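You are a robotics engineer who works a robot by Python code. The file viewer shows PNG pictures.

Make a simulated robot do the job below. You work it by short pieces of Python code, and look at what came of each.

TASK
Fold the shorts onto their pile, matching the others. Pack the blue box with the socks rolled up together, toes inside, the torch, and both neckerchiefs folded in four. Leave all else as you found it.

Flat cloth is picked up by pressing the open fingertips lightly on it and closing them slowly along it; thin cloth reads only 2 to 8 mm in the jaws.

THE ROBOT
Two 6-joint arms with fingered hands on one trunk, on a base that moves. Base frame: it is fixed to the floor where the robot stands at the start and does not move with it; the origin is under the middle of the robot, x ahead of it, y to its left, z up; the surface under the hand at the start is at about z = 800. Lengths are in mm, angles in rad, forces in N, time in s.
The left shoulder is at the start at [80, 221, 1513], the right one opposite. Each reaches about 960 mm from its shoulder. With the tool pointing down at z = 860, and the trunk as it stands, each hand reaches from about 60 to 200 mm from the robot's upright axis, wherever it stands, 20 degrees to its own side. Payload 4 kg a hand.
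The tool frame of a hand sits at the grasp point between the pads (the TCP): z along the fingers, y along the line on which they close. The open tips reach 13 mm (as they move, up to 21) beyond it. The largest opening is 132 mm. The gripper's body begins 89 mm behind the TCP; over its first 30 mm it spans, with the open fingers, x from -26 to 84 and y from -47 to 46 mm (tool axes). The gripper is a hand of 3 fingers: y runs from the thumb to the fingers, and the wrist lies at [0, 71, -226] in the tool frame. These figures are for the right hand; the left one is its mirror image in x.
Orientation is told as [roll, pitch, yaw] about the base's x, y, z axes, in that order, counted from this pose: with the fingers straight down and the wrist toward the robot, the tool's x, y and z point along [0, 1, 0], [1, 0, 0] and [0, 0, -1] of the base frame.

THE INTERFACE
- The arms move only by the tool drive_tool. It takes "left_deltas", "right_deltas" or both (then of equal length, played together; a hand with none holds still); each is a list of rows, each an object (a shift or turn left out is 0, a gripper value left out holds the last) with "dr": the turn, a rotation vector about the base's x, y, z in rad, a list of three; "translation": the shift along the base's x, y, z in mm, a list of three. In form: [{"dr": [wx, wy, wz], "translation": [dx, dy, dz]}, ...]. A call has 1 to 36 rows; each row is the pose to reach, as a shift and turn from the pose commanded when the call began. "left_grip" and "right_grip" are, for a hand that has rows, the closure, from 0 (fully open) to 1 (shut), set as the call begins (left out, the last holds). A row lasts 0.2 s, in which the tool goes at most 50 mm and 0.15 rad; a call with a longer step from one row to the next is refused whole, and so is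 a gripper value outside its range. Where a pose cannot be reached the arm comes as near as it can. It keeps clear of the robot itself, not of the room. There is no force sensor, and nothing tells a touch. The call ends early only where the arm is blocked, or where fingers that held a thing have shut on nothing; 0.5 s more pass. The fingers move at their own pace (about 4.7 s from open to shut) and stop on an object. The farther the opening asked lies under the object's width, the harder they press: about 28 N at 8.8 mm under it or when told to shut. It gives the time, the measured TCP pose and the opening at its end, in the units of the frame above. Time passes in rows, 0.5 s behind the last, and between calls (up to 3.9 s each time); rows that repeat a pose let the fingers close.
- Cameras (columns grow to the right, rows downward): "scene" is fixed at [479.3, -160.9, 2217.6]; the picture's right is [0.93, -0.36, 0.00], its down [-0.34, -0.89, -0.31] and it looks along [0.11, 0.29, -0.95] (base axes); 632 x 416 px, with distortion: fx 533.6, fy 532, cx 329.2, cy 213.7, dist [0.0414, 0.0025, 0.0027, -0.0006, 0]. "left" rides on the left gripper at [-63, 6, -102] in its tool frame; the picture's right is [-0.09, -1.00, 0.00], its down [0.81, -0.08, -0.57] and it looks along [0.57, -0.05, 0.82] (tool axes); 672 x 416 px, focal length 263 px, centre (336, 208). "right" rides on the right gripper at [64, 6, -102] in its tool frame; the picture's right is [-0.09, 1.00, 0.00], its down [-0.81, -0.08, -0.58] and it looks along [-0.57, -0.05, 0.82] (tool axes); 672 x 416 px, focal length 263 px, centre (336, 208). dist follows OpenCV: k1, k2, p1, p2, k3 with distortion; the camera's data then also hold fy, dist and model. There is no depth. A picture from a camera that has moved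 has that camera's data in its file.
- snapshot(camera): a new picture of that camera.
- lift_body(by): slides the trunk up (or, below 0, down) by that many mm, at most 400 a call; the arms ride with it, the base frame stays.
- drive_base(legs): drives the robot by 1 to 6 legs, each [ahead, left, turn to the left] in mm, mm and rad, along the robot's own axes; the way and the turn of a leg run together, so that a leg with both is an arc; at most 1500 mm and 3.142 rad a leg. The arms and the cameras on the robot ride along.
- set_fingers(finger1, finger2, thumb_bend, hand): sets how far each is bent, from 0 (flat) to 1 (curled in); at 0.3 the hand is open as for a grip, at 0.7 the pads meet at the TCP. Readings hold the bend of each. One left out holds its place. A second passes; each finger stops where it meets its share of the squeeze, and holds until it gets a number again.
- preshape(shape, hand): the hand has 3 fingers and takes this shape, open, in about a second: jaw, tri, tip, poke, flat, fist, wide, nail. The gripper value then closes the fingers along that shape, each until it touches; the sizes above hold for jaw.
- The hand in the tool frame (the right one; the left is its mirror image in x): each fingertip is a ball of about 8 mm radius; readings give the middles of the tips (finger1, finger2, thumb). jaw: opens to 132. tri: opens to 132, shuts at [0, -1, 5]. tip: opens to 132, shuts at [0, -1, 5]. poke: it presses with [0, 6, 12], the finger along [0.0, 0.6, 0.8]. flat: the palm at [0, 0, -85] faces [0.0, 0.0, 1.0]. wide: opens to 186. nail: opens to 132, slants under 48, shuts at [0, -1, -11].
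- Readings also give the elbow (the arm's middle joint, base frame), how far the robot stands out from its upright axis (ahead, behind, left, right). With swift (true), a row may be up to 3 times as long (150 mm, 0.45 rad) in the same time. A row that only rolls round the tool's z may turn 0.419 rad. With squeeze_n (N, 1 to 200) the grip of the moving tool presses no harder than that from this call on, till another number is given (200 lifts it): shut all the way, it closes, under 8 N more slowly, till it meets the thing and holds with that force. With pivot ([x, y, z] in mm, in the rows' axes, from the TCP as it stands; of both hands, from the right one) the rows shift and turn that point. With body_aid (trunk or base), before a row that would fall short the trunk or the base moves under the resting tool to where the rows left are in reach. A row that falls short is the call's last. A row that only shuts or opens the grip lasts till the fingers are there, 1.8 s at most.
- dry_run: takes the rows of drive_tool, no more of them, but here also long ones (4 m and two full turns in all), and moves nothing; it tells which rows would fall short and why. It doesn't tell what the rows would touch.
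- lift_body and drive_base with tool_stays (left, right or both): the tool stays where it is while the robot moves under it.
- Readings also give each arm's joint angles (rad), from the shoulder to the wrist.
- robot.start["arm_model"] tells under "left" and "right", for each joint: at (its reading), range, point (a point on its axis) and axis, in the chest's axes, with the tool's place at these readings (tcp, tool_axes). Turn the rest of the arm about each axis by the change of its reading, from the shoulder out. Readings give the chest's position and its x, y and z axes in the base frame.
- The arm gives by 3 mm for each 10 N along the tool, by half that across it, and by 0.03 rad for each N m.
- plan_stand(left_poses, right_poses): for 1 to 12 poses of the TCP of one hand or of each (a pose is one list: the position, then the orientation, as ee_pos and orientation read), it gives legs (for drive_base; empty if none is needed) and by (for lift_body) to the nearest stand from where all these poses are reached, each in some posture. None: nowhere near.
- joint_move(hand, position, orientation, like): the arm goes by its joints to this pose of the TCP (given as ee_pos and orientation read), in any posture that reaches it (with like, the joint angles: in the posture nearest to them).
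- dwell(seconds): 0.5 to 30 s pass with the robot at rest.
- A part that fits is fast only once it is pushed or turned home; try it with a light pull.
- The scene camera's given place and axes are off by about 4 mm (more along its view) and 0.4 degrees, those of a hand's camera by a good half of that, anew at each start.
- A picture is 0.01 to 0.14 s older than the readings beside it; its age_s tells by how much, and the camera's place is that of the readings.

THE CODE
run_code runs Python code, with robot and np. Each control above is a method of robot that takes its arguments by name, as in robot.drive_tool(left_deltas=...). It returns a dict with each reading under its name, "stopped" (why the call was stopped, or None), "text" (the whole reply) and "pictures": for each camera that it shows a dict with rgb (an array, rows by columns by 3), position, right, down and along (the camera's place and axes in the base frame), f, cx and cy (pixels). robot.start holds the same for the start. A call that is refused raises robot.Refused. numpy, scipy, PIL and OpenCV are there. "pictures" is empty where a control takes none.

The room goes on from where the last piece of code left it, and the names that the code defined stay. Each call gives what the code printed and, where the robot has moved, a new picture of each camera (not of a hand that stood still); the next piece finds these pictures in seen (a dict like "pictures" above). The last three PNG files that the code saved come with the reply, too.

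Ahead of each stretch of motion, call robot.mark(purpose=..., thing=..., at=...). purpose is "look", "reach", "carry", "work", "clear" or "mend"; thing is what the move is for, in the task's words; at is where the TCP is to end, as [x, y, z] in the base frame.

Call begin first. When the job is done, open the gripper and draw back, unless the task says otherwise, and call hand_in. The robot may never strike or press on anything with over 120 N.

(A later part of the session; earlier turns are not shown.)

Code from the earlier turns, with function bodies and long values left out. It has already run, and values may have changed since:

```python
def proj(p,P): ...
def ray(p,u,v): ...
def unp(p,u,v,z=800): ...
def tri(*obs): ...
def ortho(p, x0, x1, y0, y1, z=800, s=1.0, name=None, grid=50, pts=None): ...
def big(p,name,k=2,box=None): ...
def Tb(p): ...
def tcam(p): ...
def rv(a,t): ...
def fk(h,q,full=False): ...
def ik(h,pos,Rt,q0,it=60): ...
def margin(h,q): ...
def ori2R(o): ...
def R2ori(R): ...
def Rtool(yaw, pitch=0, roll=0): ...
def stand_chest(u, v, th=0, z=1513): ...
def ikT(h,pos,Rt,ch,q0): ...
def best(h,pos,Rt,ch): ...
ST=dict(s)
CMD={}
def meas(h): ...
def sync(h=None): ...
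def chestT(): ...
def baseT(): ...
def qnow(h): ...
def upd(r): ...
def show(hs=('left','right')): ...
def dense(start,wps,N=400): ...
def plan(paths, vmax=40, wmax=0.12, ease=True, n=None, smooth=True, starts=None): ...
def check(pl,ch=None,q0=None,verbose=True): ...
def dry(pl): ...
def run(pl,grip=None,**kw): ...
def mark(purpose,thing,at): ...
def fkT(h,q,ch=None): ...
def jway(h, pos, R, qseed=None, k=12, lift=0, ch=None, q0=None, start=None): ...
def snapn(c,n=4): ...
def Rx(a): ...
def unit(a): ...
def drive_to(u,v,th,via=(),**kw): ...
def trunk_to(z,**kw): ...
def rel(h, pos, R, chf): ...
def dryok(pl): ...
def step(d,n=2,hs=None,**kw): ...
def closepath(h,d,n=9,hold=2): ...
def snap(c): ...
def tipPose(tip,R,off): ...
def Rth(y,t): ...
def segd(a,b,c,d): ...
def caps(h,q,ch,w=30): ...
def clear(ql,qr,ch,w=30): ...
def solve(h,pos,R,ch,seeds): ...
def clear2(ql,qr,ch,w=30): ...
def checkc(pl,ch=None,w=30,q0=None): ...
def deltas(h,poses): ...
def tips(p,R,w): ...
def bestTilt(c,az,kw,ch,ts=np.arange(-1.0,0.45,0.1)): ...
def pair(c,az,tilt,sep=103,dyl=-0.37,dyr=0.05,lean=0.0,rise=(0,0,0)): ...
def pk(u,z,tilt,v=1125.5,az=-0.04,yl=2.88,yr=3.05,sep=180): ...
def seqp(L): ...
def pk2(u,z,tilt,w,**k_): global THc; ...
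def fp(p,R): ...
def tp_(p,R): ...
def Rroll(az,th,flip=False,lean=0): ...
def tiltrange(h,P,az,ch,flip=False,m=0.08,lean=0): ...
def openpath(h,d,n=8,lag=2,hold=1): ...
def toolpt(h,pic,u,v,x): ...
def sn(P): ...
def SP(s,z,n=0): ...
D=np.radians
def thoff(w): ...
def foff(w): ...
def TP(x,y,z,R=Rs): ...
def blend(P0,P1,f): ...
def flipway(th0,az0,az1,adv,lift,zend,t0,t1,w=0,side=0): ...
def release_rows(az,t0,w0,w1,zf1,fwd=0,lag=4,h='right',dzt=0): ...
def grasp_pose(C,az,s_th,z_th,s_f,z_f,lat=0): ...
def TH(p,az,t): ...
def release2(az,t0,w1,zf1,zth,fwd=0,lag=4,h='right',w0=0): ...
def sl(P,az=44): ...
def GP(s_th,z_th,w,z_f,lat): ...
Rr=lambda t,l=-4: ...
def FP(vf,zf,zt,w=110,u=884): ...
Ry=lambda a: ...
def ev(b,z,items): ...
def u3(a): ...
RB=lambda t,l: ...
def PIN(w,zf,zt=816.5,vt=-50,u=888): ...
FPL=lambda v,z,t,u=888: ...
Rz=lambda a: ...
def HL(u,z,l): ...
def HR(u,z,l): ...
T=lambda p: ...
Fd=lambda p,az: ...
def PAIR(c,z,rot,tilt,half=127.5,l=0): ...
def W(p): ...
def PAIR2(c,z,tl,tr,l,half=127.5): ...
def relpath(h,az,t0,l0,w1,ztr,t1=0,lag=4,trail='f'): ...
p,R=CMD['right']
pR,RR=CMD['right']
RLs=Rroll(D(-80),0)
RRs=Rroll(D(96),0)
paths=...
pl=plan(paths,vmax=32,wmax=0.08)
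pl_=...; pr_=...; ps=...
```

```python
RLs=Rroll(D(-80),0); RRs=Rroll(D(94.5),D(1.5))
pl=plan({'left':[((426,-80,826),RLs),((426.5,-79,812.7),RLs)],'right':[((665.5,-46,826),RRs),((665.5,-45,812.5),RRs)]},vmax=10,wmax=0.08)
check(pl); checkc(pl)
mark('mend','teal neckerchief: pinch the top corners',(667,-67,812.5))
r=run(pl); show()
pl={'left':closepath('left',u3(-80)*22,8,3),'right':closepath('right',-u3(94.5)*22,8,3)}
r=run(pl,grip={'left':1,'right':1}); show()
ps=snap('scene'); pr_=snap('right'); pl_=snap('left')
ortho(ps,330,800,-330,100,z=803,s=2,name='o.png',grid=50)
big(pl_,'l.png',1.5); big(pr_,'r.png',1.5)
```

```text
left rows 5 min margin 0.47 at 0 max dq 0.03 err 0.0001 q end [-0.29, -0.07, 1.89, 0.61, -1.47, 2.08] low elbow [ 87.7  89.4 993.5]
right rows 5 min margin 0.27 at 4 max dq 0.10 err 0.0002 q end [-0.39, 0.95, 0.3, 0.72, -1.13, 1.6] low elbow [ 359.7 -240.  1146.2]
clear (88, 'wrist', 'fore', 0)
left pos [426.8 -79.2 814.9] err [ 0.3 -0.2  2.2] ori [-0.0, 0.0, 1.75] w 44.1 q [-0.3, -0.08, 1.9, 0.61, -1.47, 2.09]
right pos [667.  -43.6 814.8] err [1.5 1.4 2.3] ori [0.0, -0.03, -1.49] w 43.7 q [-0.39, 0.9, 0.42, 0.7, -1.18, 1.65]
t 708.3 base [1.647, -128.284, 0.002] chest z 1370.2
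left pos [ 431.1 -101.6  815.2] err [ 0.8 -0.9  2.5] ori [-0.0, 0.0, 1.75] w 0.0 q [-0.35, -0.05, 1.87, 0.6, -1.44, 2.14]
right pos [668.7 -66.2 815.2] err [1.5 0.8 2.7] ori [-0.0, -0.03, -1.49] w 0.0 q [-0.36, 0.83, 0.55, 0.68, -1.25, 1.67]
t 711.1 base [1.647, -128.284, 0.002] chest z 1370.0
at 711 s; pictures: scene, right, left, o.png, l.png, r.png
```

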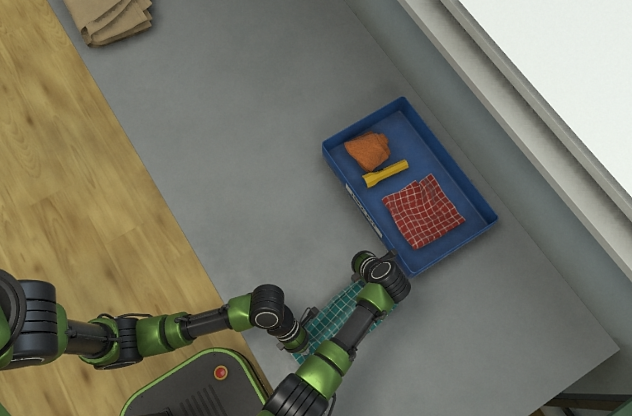

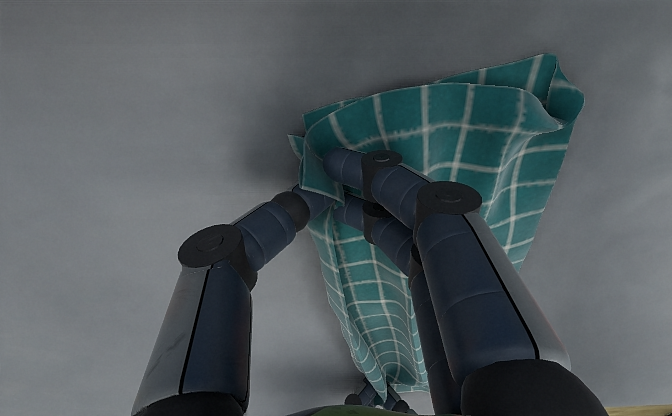

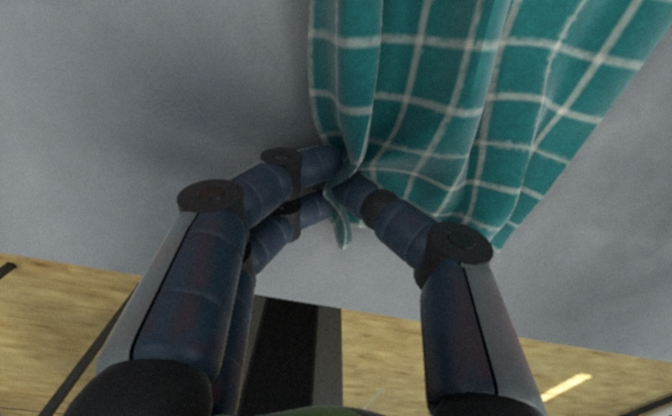

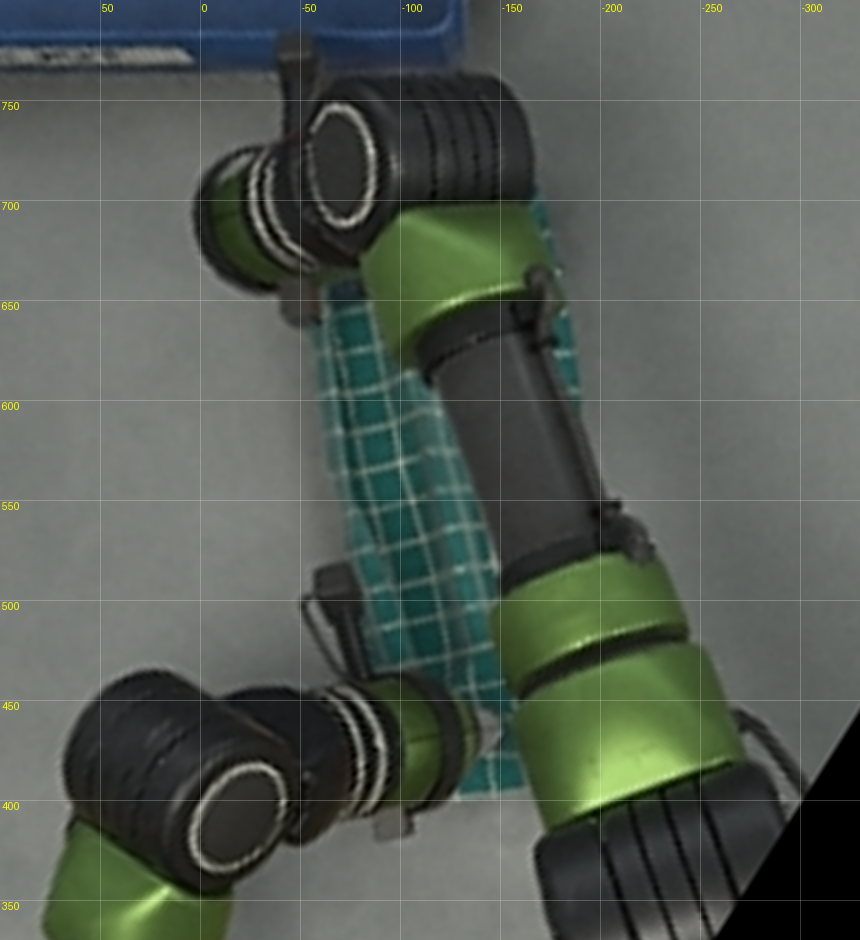

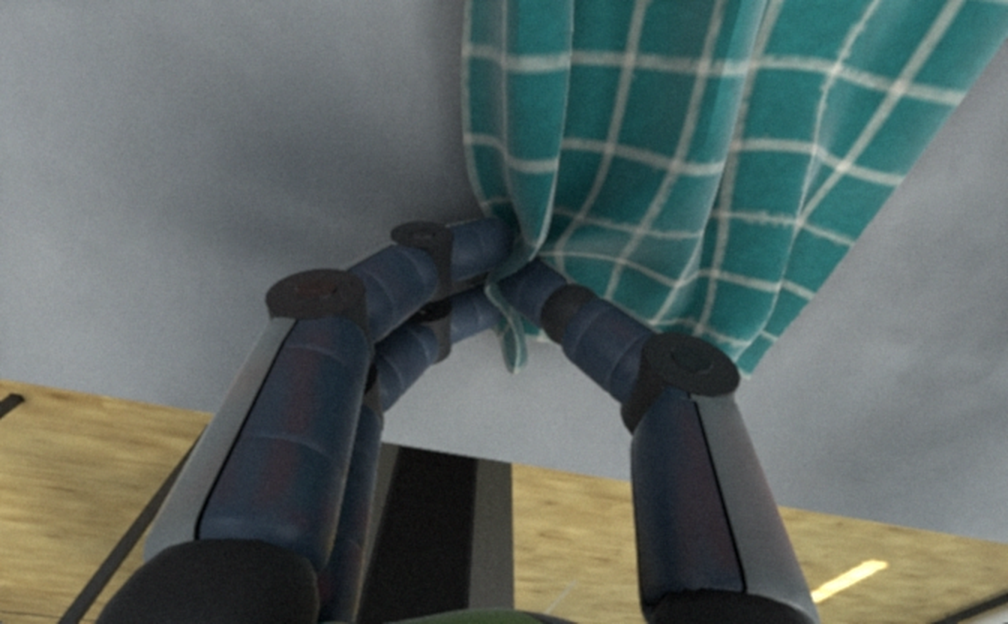

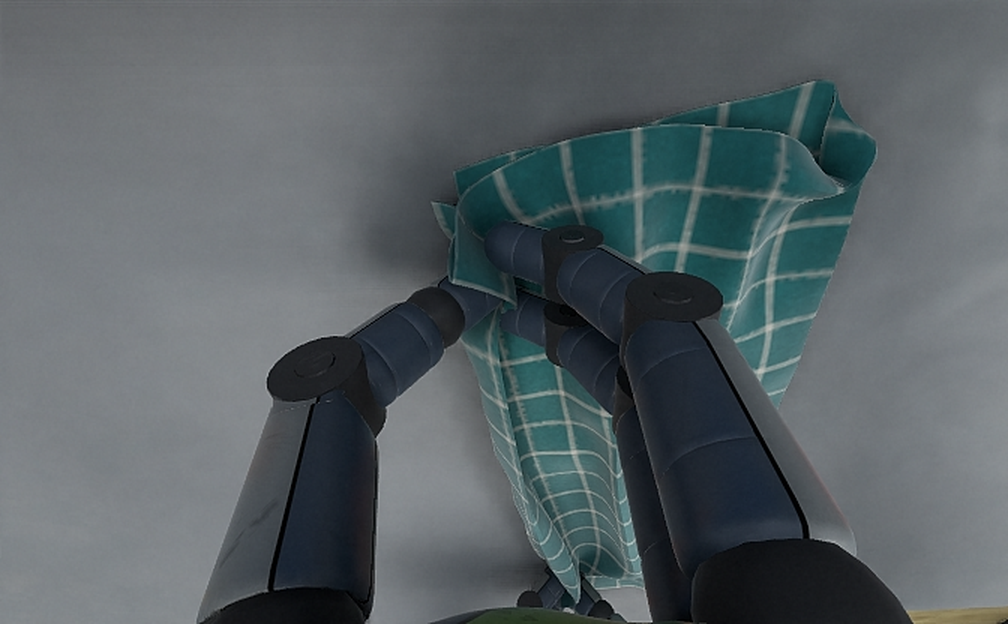

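```python
PL0,PR0=CMD['left'][0].copy(),CMD['right'][0].copy(); dd=-u3(98.5)
def SW(s,z,tl=0,tr=0,l=0): return {'left':(np.r_[(PL0+dd*s)[:2],z],Rroll(D(-80),D(tl),lean=D(l))),'right':(np.r_[(PR0+dd*s)[:2]-[0.7,0],z],Rroll(D(94.5),D(tr),lean=D(-l)))}
WP=[SW(14,850),SW(55,900,l=2),SW(112,926,l=4)]
pl=plan({h:[w[h] for w in WP] for h in('left','right')},vmax=18,wmax=0.08)
check(pl); checkc(pl)
if dryok(pl):
    mark('mend','teal neckerchief: refold on its middle line',WP[-1]['right'][0])
    r=run(pl); show()
    ps=snap('scene'); pr_=snap('right'); pl_=snap('left')
    ortho(ps,330,800,-330,100,z=803,s=2,name='o.png',grid=50)
    big(pl_,'l.png',1.5); big(pr_,'r.png',1.5)
```

```text
left rows 11 min margin 0.44 at 6 max dq 0.04 err 0.0001 q end [-0.6, 0.18, 1.93, 0.43, -1.54, 2.44] low elbow [ 98.8  84.1 994.2]
right rows 11 min margin 0.35 at 10 max dq 0.11 err 0.0001 q end [-0.17, 0.68, 1.15, 0.69, -1.66, 1.76] low elbow [ 337.  -305.9 1102.2]
clear (6, 'hand', 'fore', 10)
left pos [ 446.9 -210.9  925.1] err [ 0.   0.5 -0.9] ori [-0.07, 0.01, 1.75] w 0.0 q [-0.61, 0.16, 1.96, 0.43, -1.54, 2.45]
right pos [ 683.6 -177.9  926. ] err [ 0.5 -0.2 -0. ] ori [0.07, -0.01, -1.49] w 0.0 q [-0.17, 0.66, 1.18, 0.69, -1.67, 1.77]
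t 715.0 base [1.647, -128.284, 0.002] chest z 1370.0
at 715 s; pictures: scene, right, left, o.png, l.png, r.png
```

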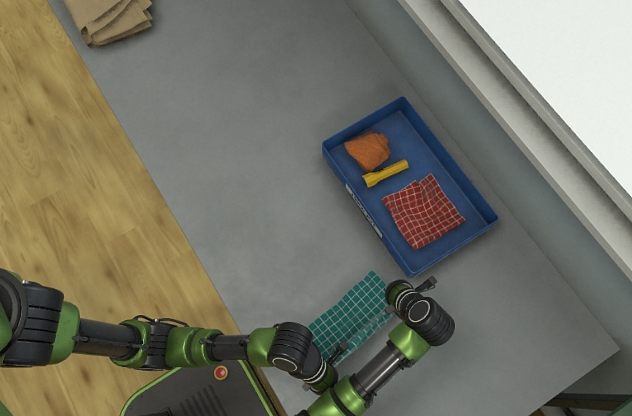

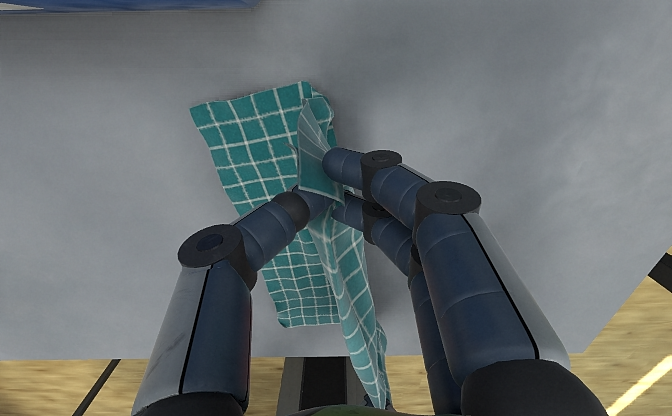

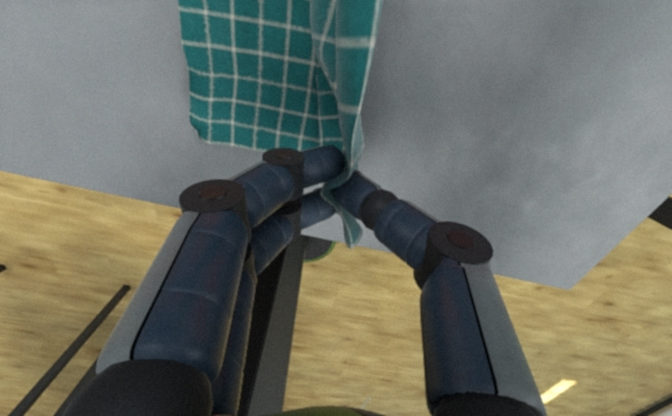

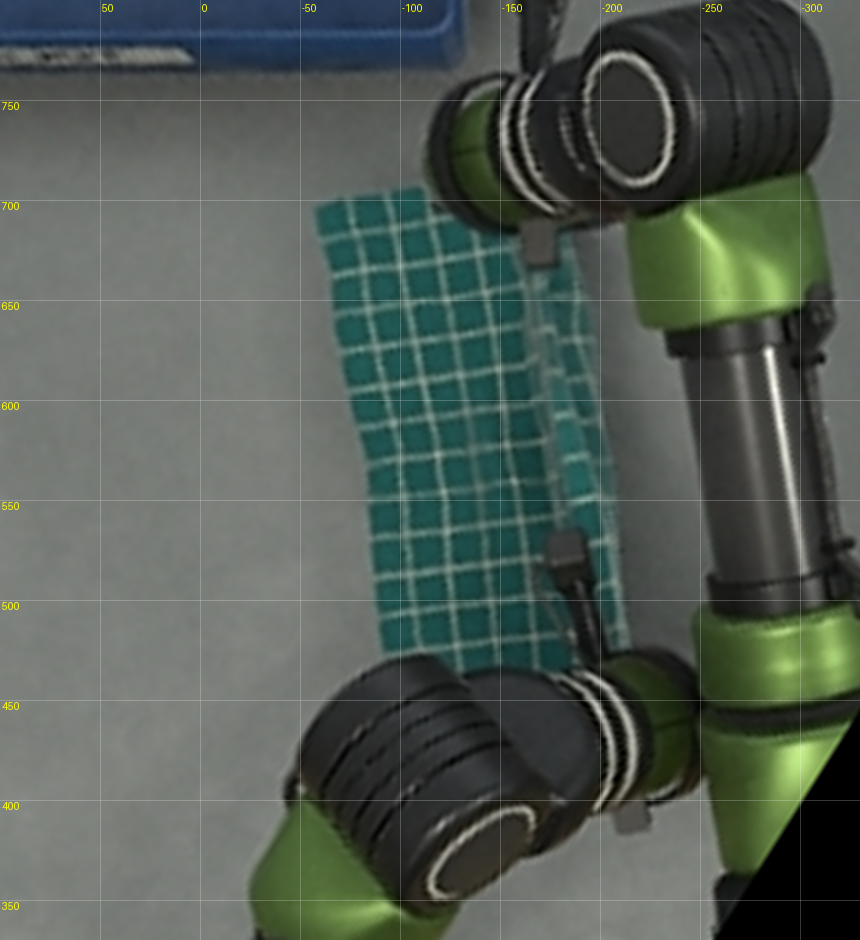

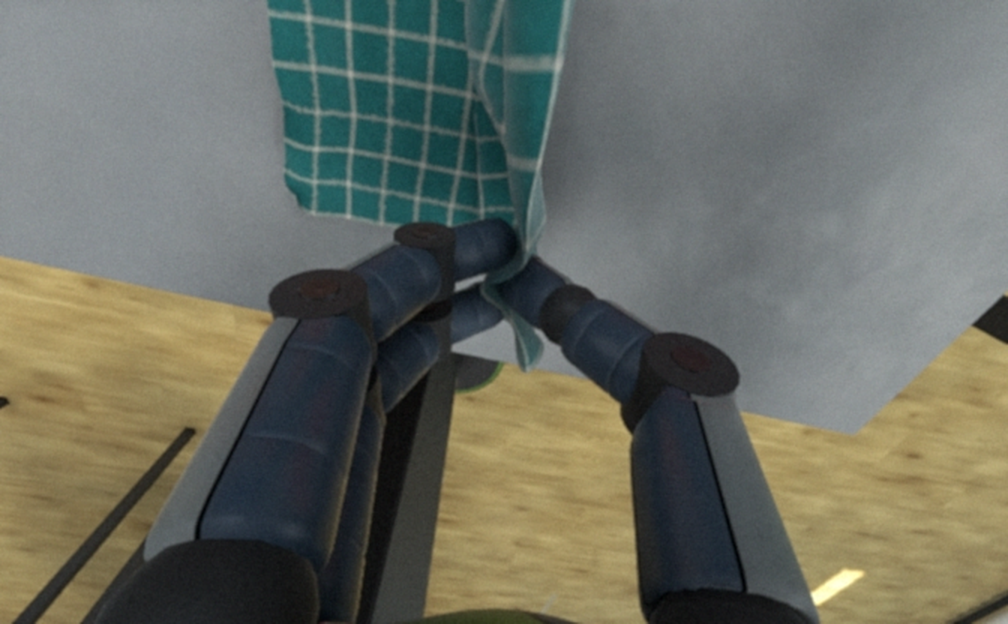

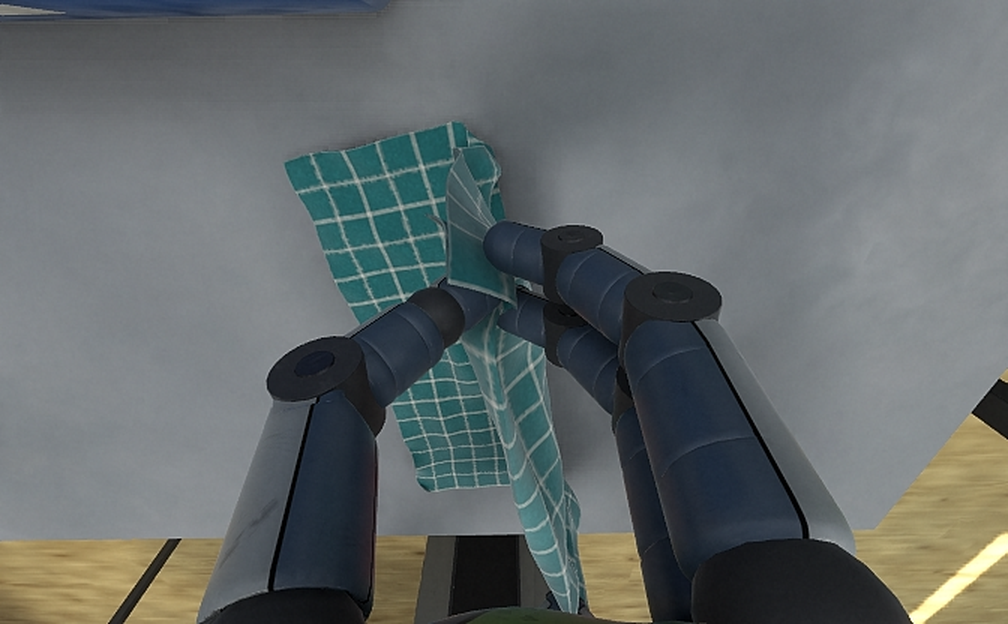

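```python
WP=[SW(122,921,-12,-6,3),SW(145,906,-20,-12,2),SW(150,890,-20,-12,2),SW(115,880,-12,-6,2),SW(78,852,-4,-2,1),SW(58,830,0,0,0)]
pl=plan({h:[w[h] for w in WP] for h in('left','right')},vmax=16,wmax=0.08)
check(pl); checkc(pl)
print([clear2(*[ikT(h,*w[h],chestT(),qnow(h))[0] for h in('left','right')]) if False else None for w in WP][:0])
ortho(pl_,360,560,-260,-40,z=802.5,s=4,name='o3.png',grid=20)
ortho(pr_,370,740,-260,-20,z=802.5,s=3,name='o2.png',grid=20)
```

```text
left rows 15 min margin 0.48 at 0 max dq 0.08 err 0.0002 q end [-0.48, 0.04, 1.81, 0.55, -1.41, 2.26] low elbow [125.5  67.4 997.2]
right rows 15 min margin 0.35 at 4 max dq 0.06 err 0.0000 q end [-0.25, 0.76, 0.72, 0.7, -1.39, 1.65] low elbow [ 337.6 -307.8 1100.8]
clear (10, 'hand', 'fore', 0)
[]
at 715 s; pictures: o3.png, o2.png
```

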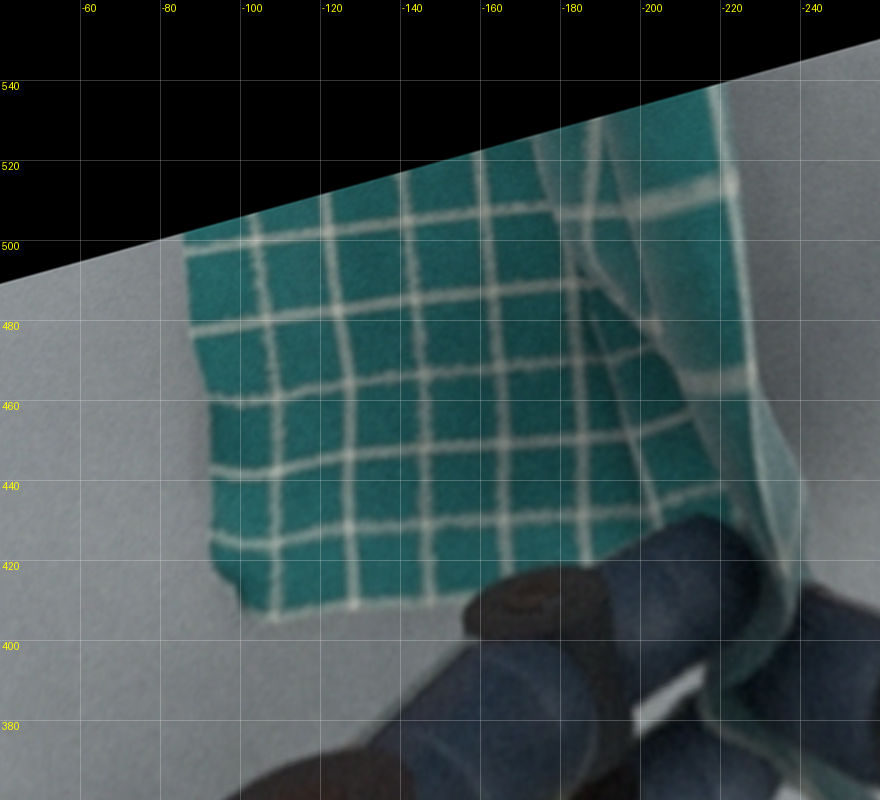

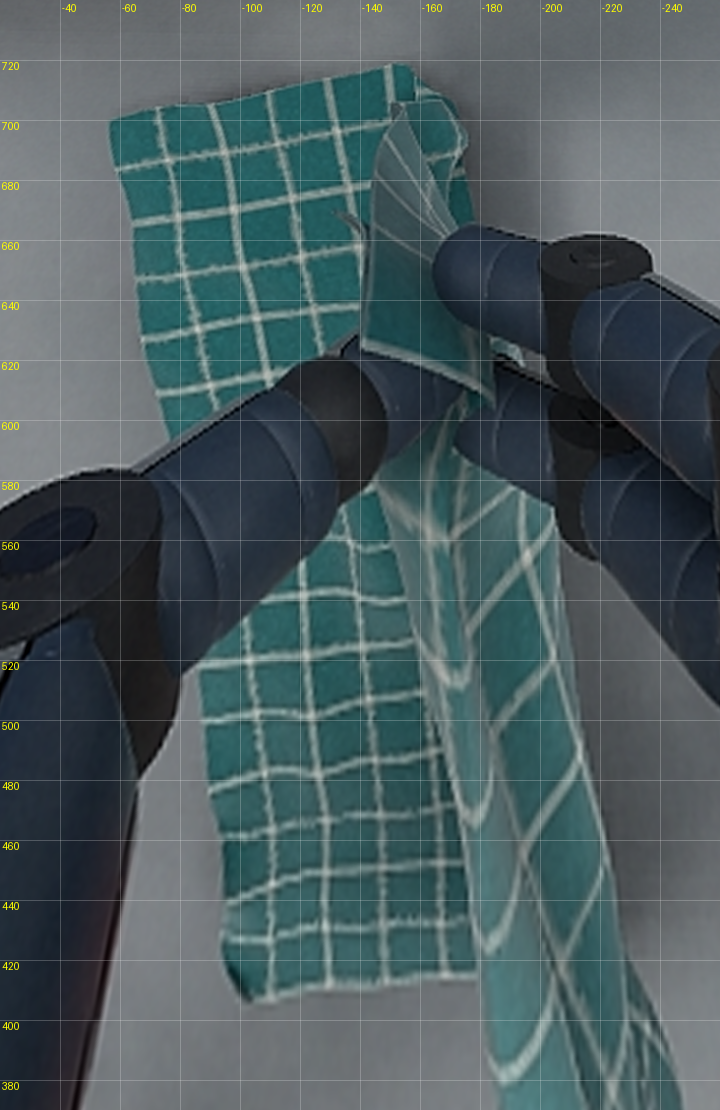

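```python
def clrows(pl,w=0):
    ch=chestT(); q={h:qnow(h) for h in('left','right')}; out=[]
    for i in range(len(next(iter(pl.values())))):
        for h in pl: q[h],_=ikT(h,*pl[h][i],ch,q[h])
        out.append(clear2(q['left'],q['right'],ch,w)[0])
    return out
for tr in(0,-6,-12):
    WP=[SW(118,923,-12,tr/2,3),SW(145,906,-22,tr,2),SW(156,886,-22,tr,2)]
    pl=plan({h:[w[h] for w in WP] for h in('left','right')},vmax=14,wmax=0.08)
    print(tr,clrows(pl)); check(pl)
```

```text
0 [9, 15, 23, 31, 38, 45, 51, 53, 55]
left rows 9 min margin 0.48 at 0 max dq 0.07 err 0.0002 q end [-0.53, 0.06, 1.83, 0.81, -1.14, 2.22] low elbow [128.9  63.  998. ]
right rows 9 min margin 0.34 at 4 max dq 0.03 err 0.0002 q end [-0.1, 0.69, 1.01, 0.7, -1.63, 1.64] low elbow [ 337.8 -306.2 1101.2]
-6 [10, 17, 27, 37, 46, 54, 60, 62, 64]
left rows 9 min margin 0.48 at 0 max dq 0.07 err 0.0002 q end [-0.53, 0.06, 1.83, 0.81, -1.14, 2.22] low elbow [128.9  63.  998. ]
right rows 9 min margin 0.34 at 4 max dq 0.03 err 0.0002 q end [-0.06, 0.69, 0.98, 0.8, -1.63, 1.61] low elbow [ 337.7 -306.9 1101. ]
-12 [10, 19, 30, 42, 53, 63, 69, 71, 73]
left rows 9 min margin 0.48 at 0 max dq 0.07 err 0.0002 q end [-0.53, 0.06, 1.83, 0.81, -1.14, 2.22] low elbow [128.9  63.  998. ]
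right rows 9 min margin 0.35 at 0 max dq 0.04 err 0.0002 q end [-0.02, 0.7, 0.94, 0.91, -1.63, 1.57] low elbow [ 337.6 -307.6 1100.8]
at 715 s; pictures: none, as the robot has not moved
```

```python
WP=[SW(118,923,-12,0,3),SW(145,906,-22,0,2),SW(156,886,-22,0,2)]
pl=plan({h:[w[h] for w in WP] for h in('left','right')},vmax=14,wmax=0.08)
if dryok(pl):
    mark('mend','teal neckerchief: refold on its middle line',WP[-1]['right'][0])
    r=run(pl); show()
    ps=snap('scene'); pr_=snap('right'); pl_=snap('left')
    ortho(ps,330,800,-330,100,z=803,s=2,name='o.png',grid=50)
    big(pl_,'l.png',1.5); big(pr_,'r.png',1.5)
```

```text
left pos [ 454.1 -254.4  885.1] err [ 0.7  0.6 -0.9] ori [-0.04, 0.39, 1.75] w 0.0 q [-0.53, 0.04, 1.85, 0.8, -1.13, 2.22]
right pos [ 690.3 -220.8  886.2] err [0.7 0.4 0.2] ori [0.03, -0.0, -1.49] w 0.0 q [-0.1, 0.68, 1.04, 0.7, -1.64, 1.66]
t 717.2 base [1.647, -128.284, 0.002] chest z 1370.0
at 717 s; pictures: scene, right, left, o.png, l.png, r.png
```

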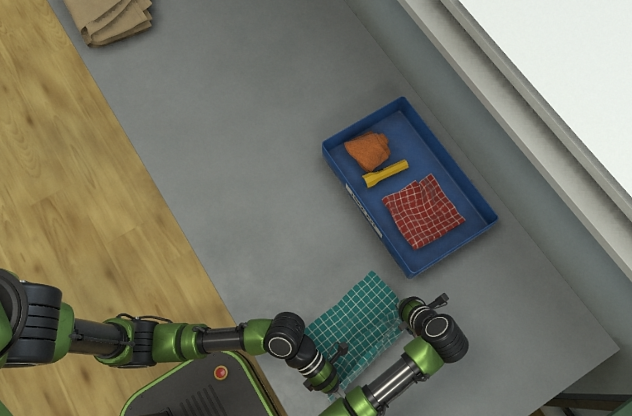

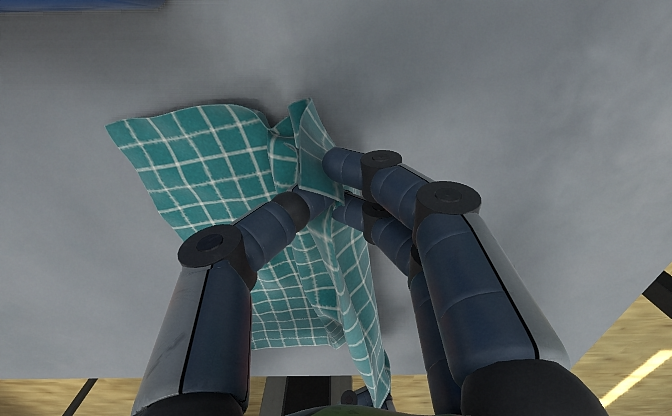

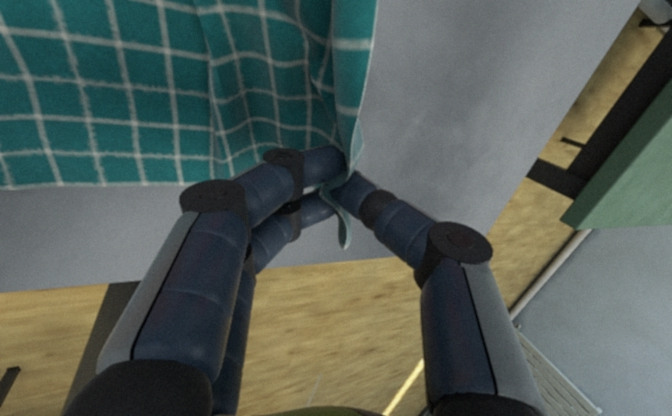

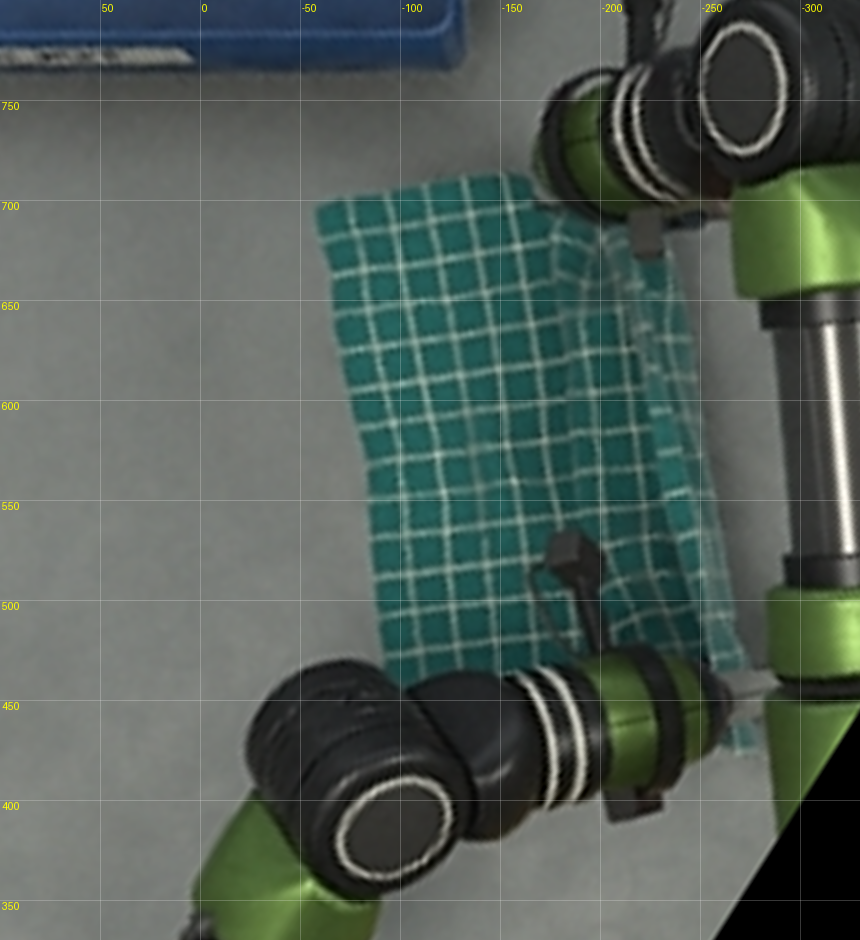

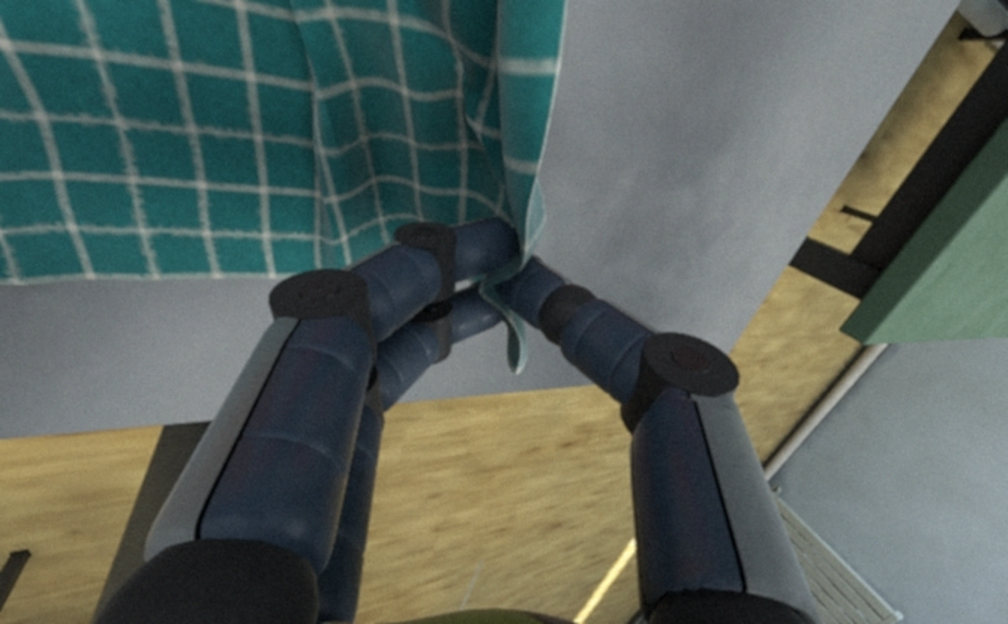

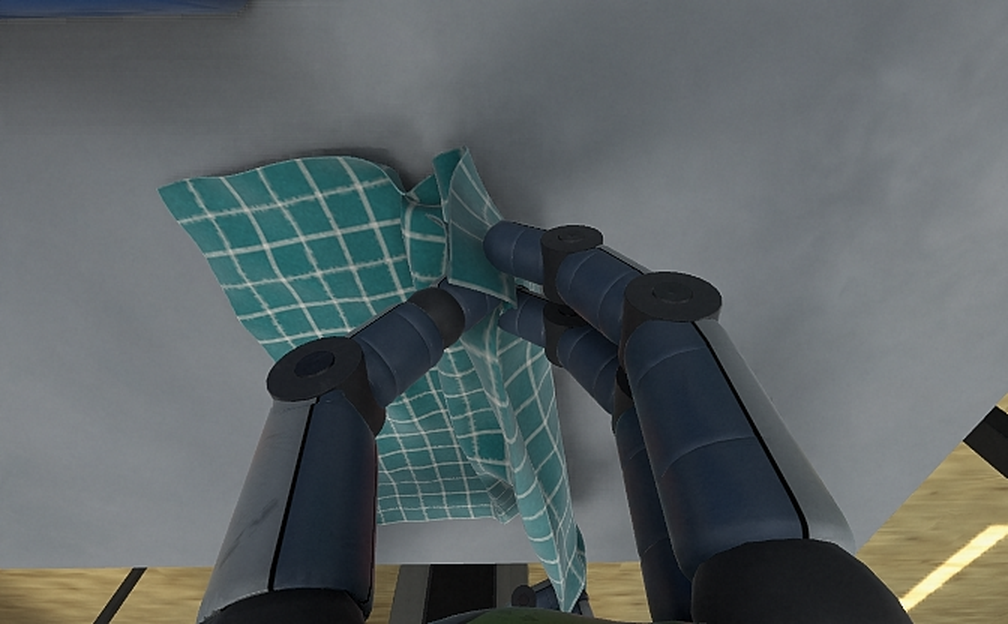

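```python
big(pr_,'r.png',5,(190,80,400,260)); big(pr_,'r2.png',6,(235,220,400,380)); big(pl_,'l.png',4,(140,0,400,210))
```

```text
at 717 s; pictures: r.png, r2.png, l.png
```

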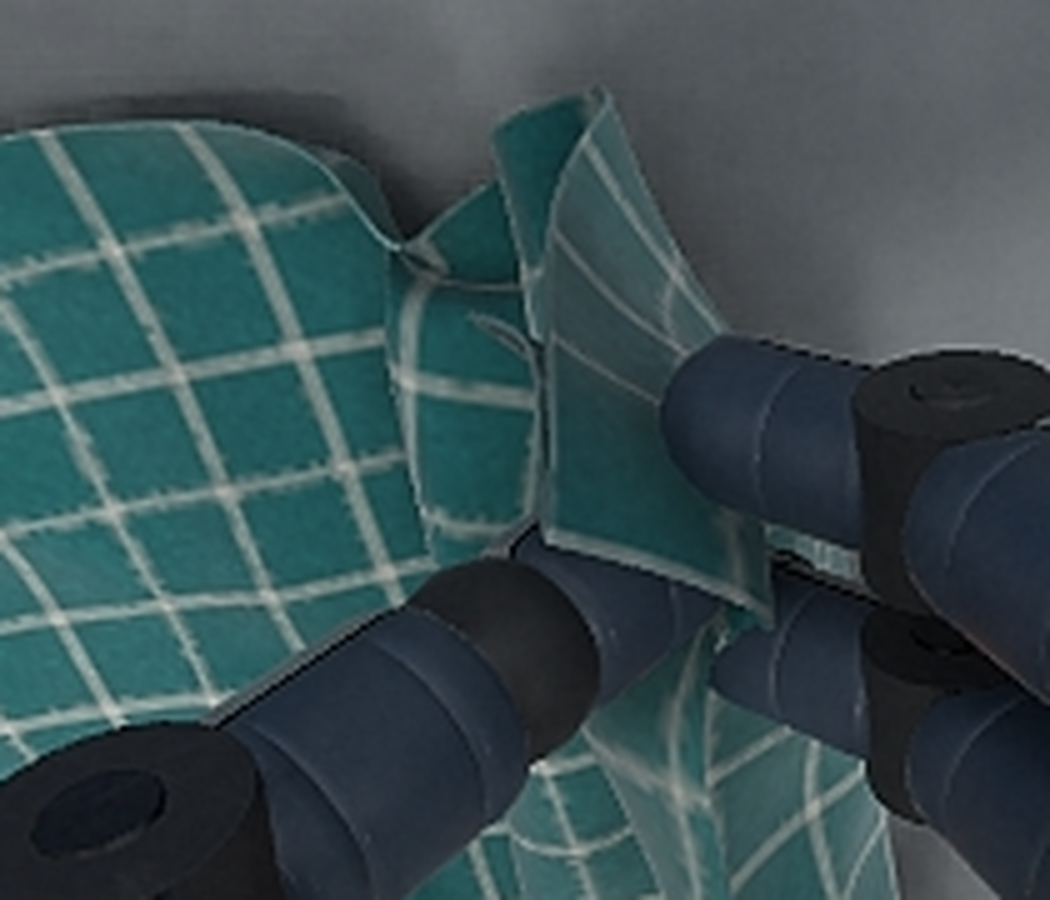

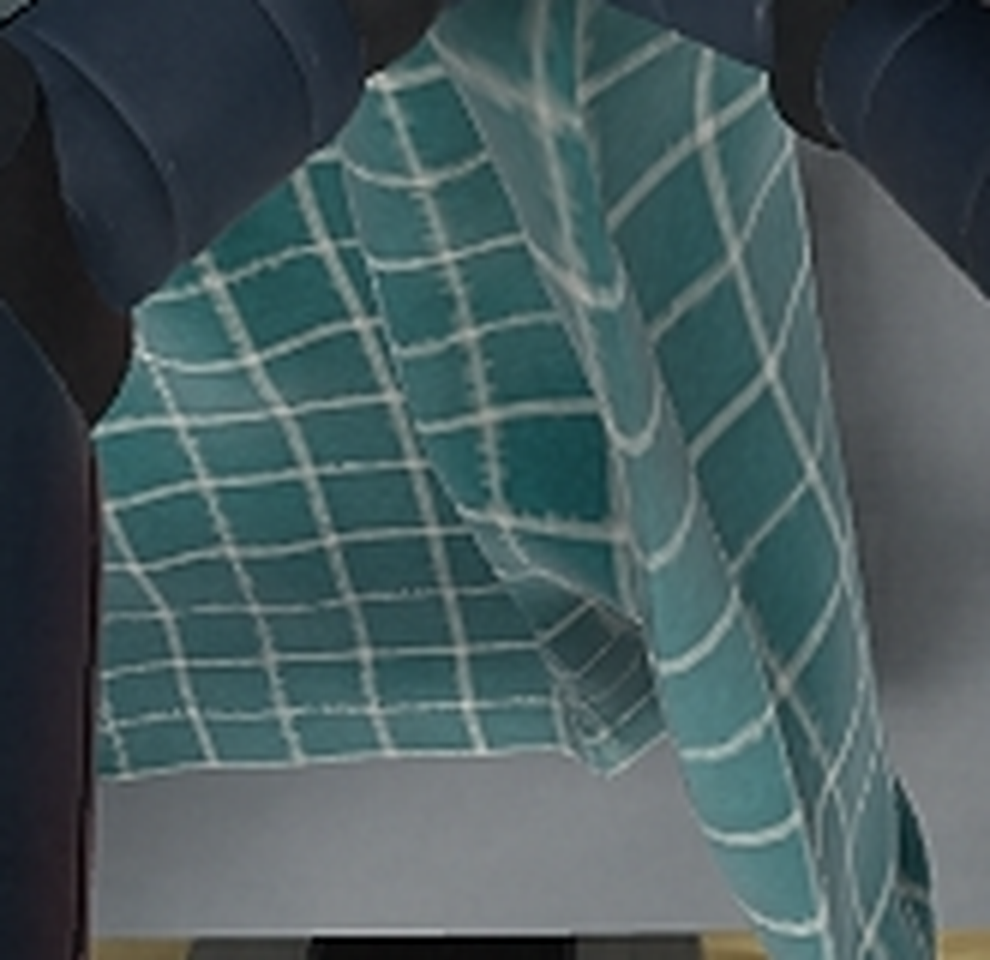

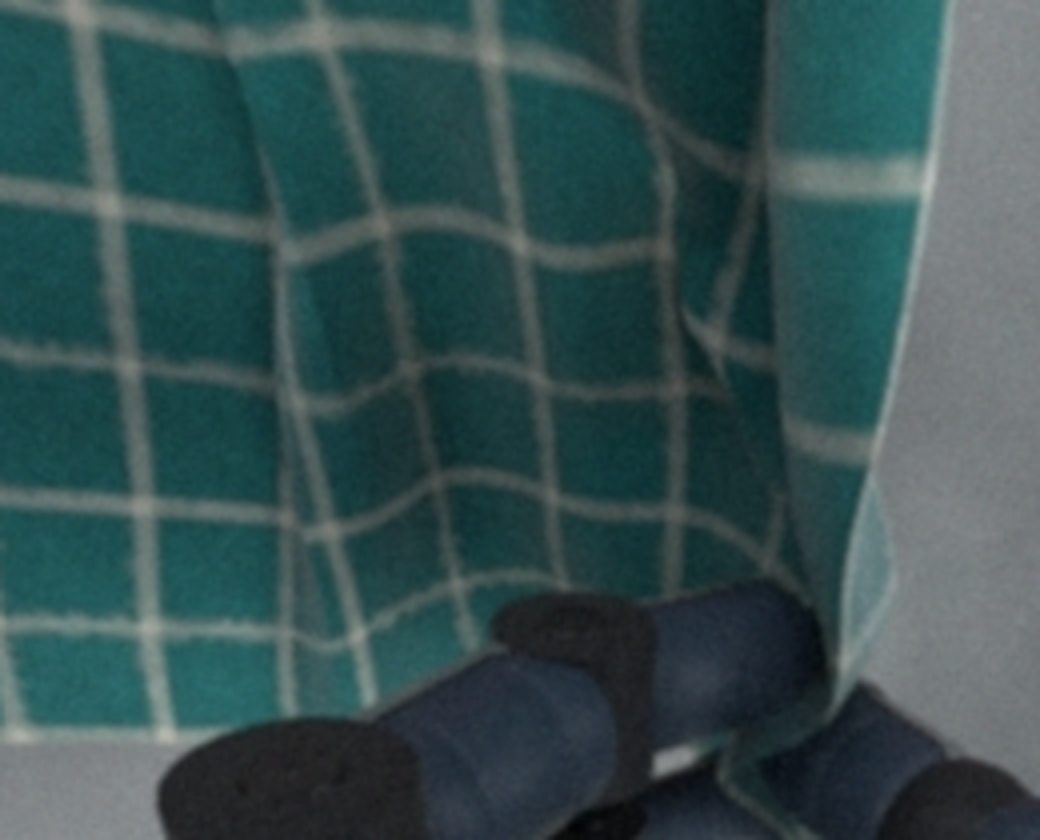

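```python
WP=[SW(180,893,-22,-4,2),SW(218,897,-22,-8,2)]
pl=plan({h:[w[h] for w in WP] for h in('left','right')},vmax=14,wmax=0.08)
check(pl); cl=clrows(pl); print(cl)
if min(cl)>25 and dryok(pl):
    mark('mend','teal neckerchief: refold on its middle line',WP[-1]['right'][0])
    r=run(pl); show()
    ps=snap('scene'); pr_=snap('right'); pl_=snap('left')
    ortho(ps,330,800,-360,70,z=803,s=2,name='o.png',grid=50)
    big(pl_,'l.png',1.5); big(pr_,'r.png',1.5)
```

```text
left rows 7 min margin 0.70 at 6 max dq 0.02 err 0.0001 q end [-0.64, 0.17, 1.72, 0.73, -1.07, 2.31] low elbow [131.4  59.9 998.6]
right rows 7 min margin 0.30 at 6 max dq 0.03 err 0.0002 q end [0.05, 0.73, 0.94, 0.84, -1.71, 1.53] low elbow [ 345.3 -328.1 1105.9]
[55, 53, 52, 50, 49, 48, 48]
left pos [ 463.1 -315.6  896. ] err [ 0.6  0.7 -1. ] ori [-0.04, 0.39, 1.75] w 0.0 q [-0.65, 0.16, 1.74, 0.72, -1.06, 2.31]
right pos [ 699.5 -282.8  897. ] err [ 0.7 -0.3 -0. ] ori [0.04, 0.14, -1.49] w 0.0 q [0.05, 0.71, 0.98, 0.84, -1.72, 1.54]
t 719.3 base [1.647, -128.284, 0.002] chest z 1370.0
at 719 s; pictures: scene, right, left, o.png, l.png, r.png
```

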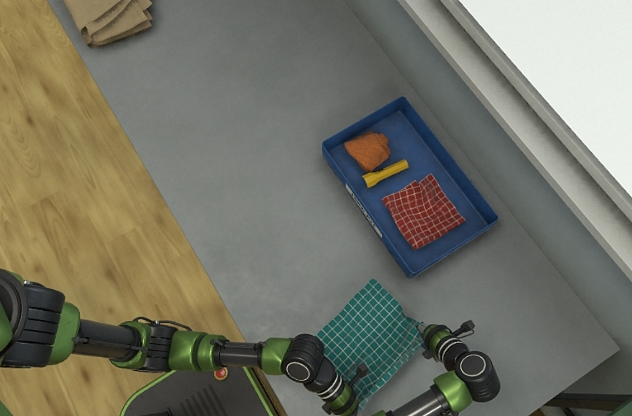

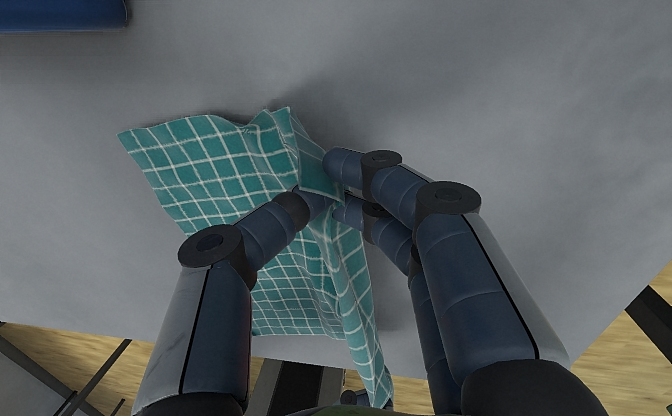

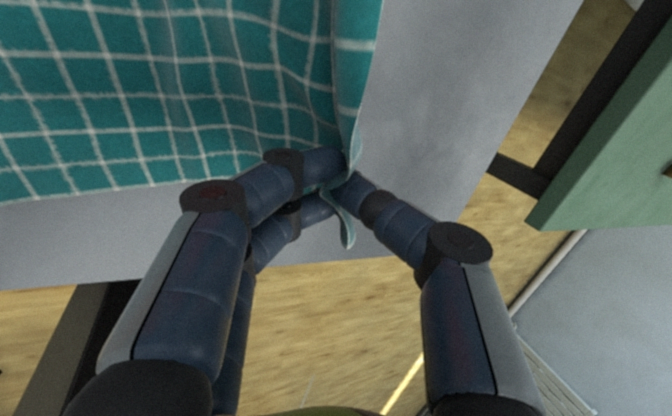

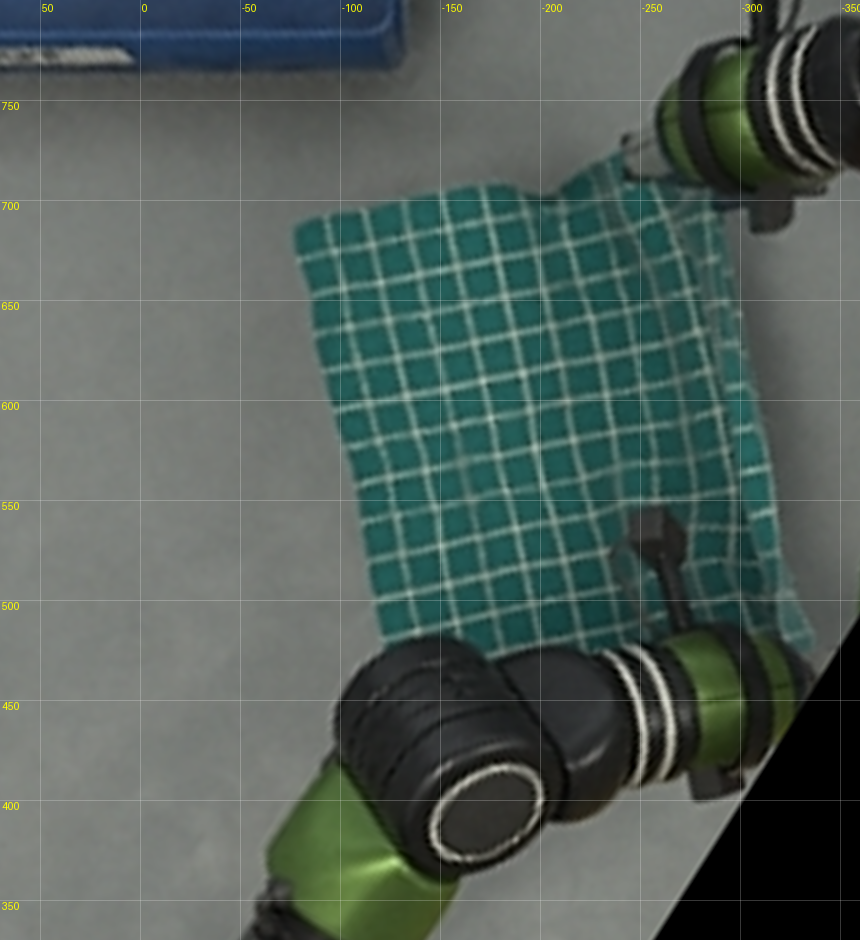

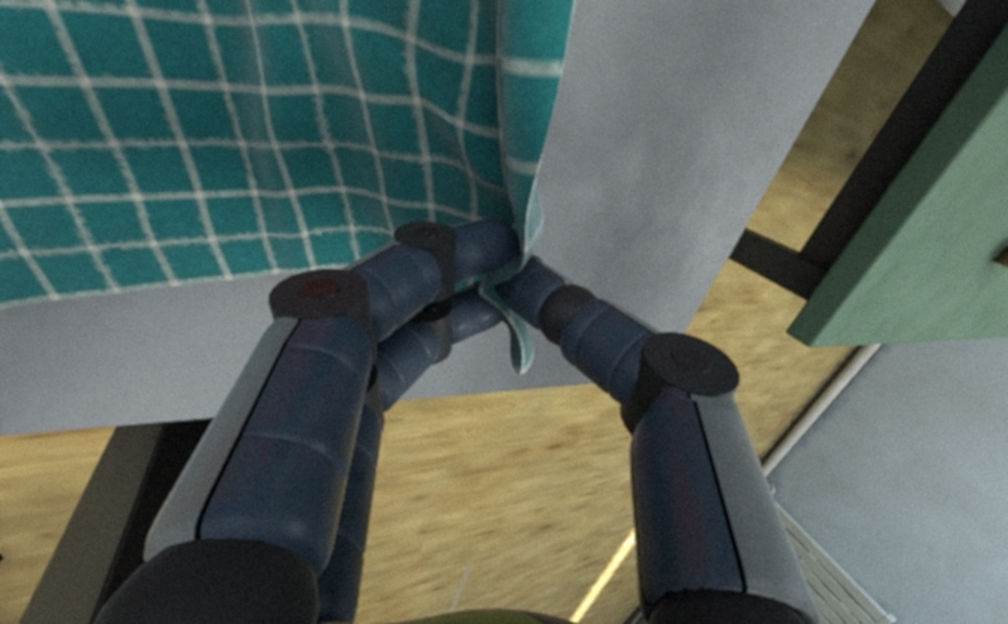

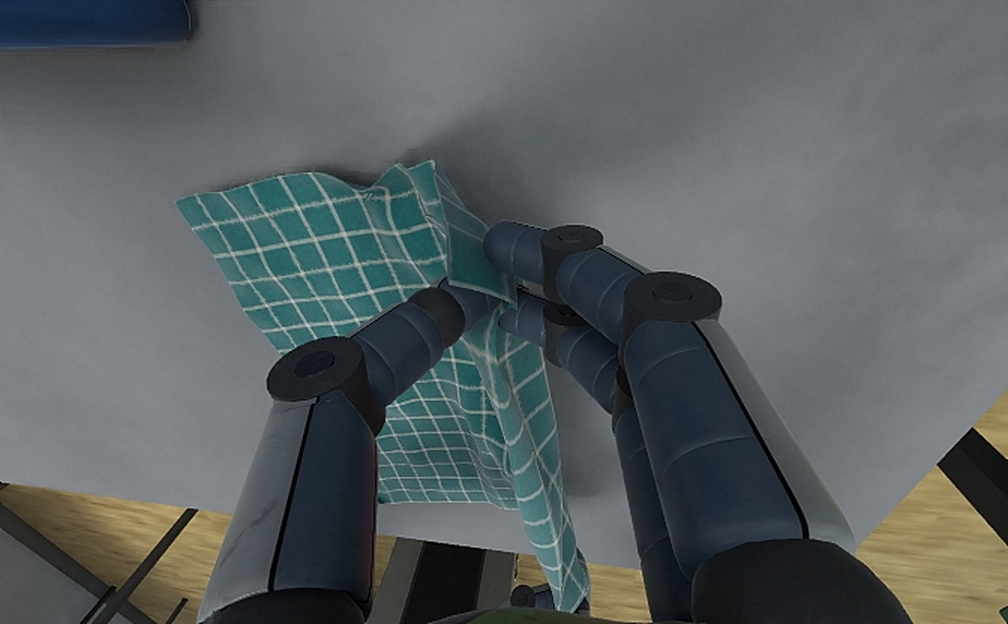

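```python
FL=np.array([436.5,-178.,0]); FR=np.array([671.5,-137.5,0]); dd=-u3(101)
print(np.linalg.norm(FL-FR))
def SW(s,z,tl=0,tr=0,l=0): return {'left':(FL+dd*s+[0,0,z],Rroll(D(-80),D(tl),lean=D(l))),'right':(FR+dd*s+[0,0,z],Rroll(D(98),D(tr),lean=D(-l)))}
WP=[SW(128,884,-22,-6,2),SW(98,890,-22,-2,2),SW(55,884,-20,4,2),SW(22,855,-14,6,1),SW(6,832,-10,6,0)]
pl=plan({h:[w[h] for w in WP] for h in('left','right')},vmax=15,wmax=0.08)
check(pl); cl=clrows(pl); print(cl)
if min(cl)>25 and dryok(pl):
    mark('mend','teal neckerchief: refold on its middle line',WP[-1]['right'][0])
    r=run(pl); show()
    ps=snap('scene'); pr_=snap('right'); pl_=snap('left')
    ortho(ps,330,800,-360,70,z=803,s=2,name='o.png',grid=50)
    big(pl_,'l.png',1.5); big(pr_,'r.png',1.5)
```

```text
238.46435792377864
left rows 14 min margin 0.68 at 8 max dq 0.04 err 0.0001 q end [-0.46, 0.0, 1.82, 0.7, -1.28, 2.19] low elbow [112.9  74.3 995.5]
right rows 14 min margin 0.31 at 0 max dq 0.06 err 0.0000 q end [-0.26, 0.75, 0.76, 0.59, -1.45, 1.64] low elbow [ 342.7 -304.8 1106.2]
[50, 53, 53, 51, 50, 50, 50, 51, 53, 57, 62, 66, 70, 72]
left pos [ 437.6 -183.1  831.3] err [-0.1  0.8 -0.7] ori [0.0, 0.17, 1.75] w 0.0 q [-0.46, -0.01, 1.83, 0.69, -1.28, 2.2]
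right pos [ 673.3 -143.1  832.1] err [0.6 0.3 0.1] ori [0.0, -0.11, -1.43] w 0.0 q [-0.26, 0.73, 0.81, 0.59, -1.47, 1.65]
t 722.7 base [1.647, -128.284, 0.002] chest z 1370.0
at 723 s; pictures: scene, right, left, o.png, l.png, r.png
```

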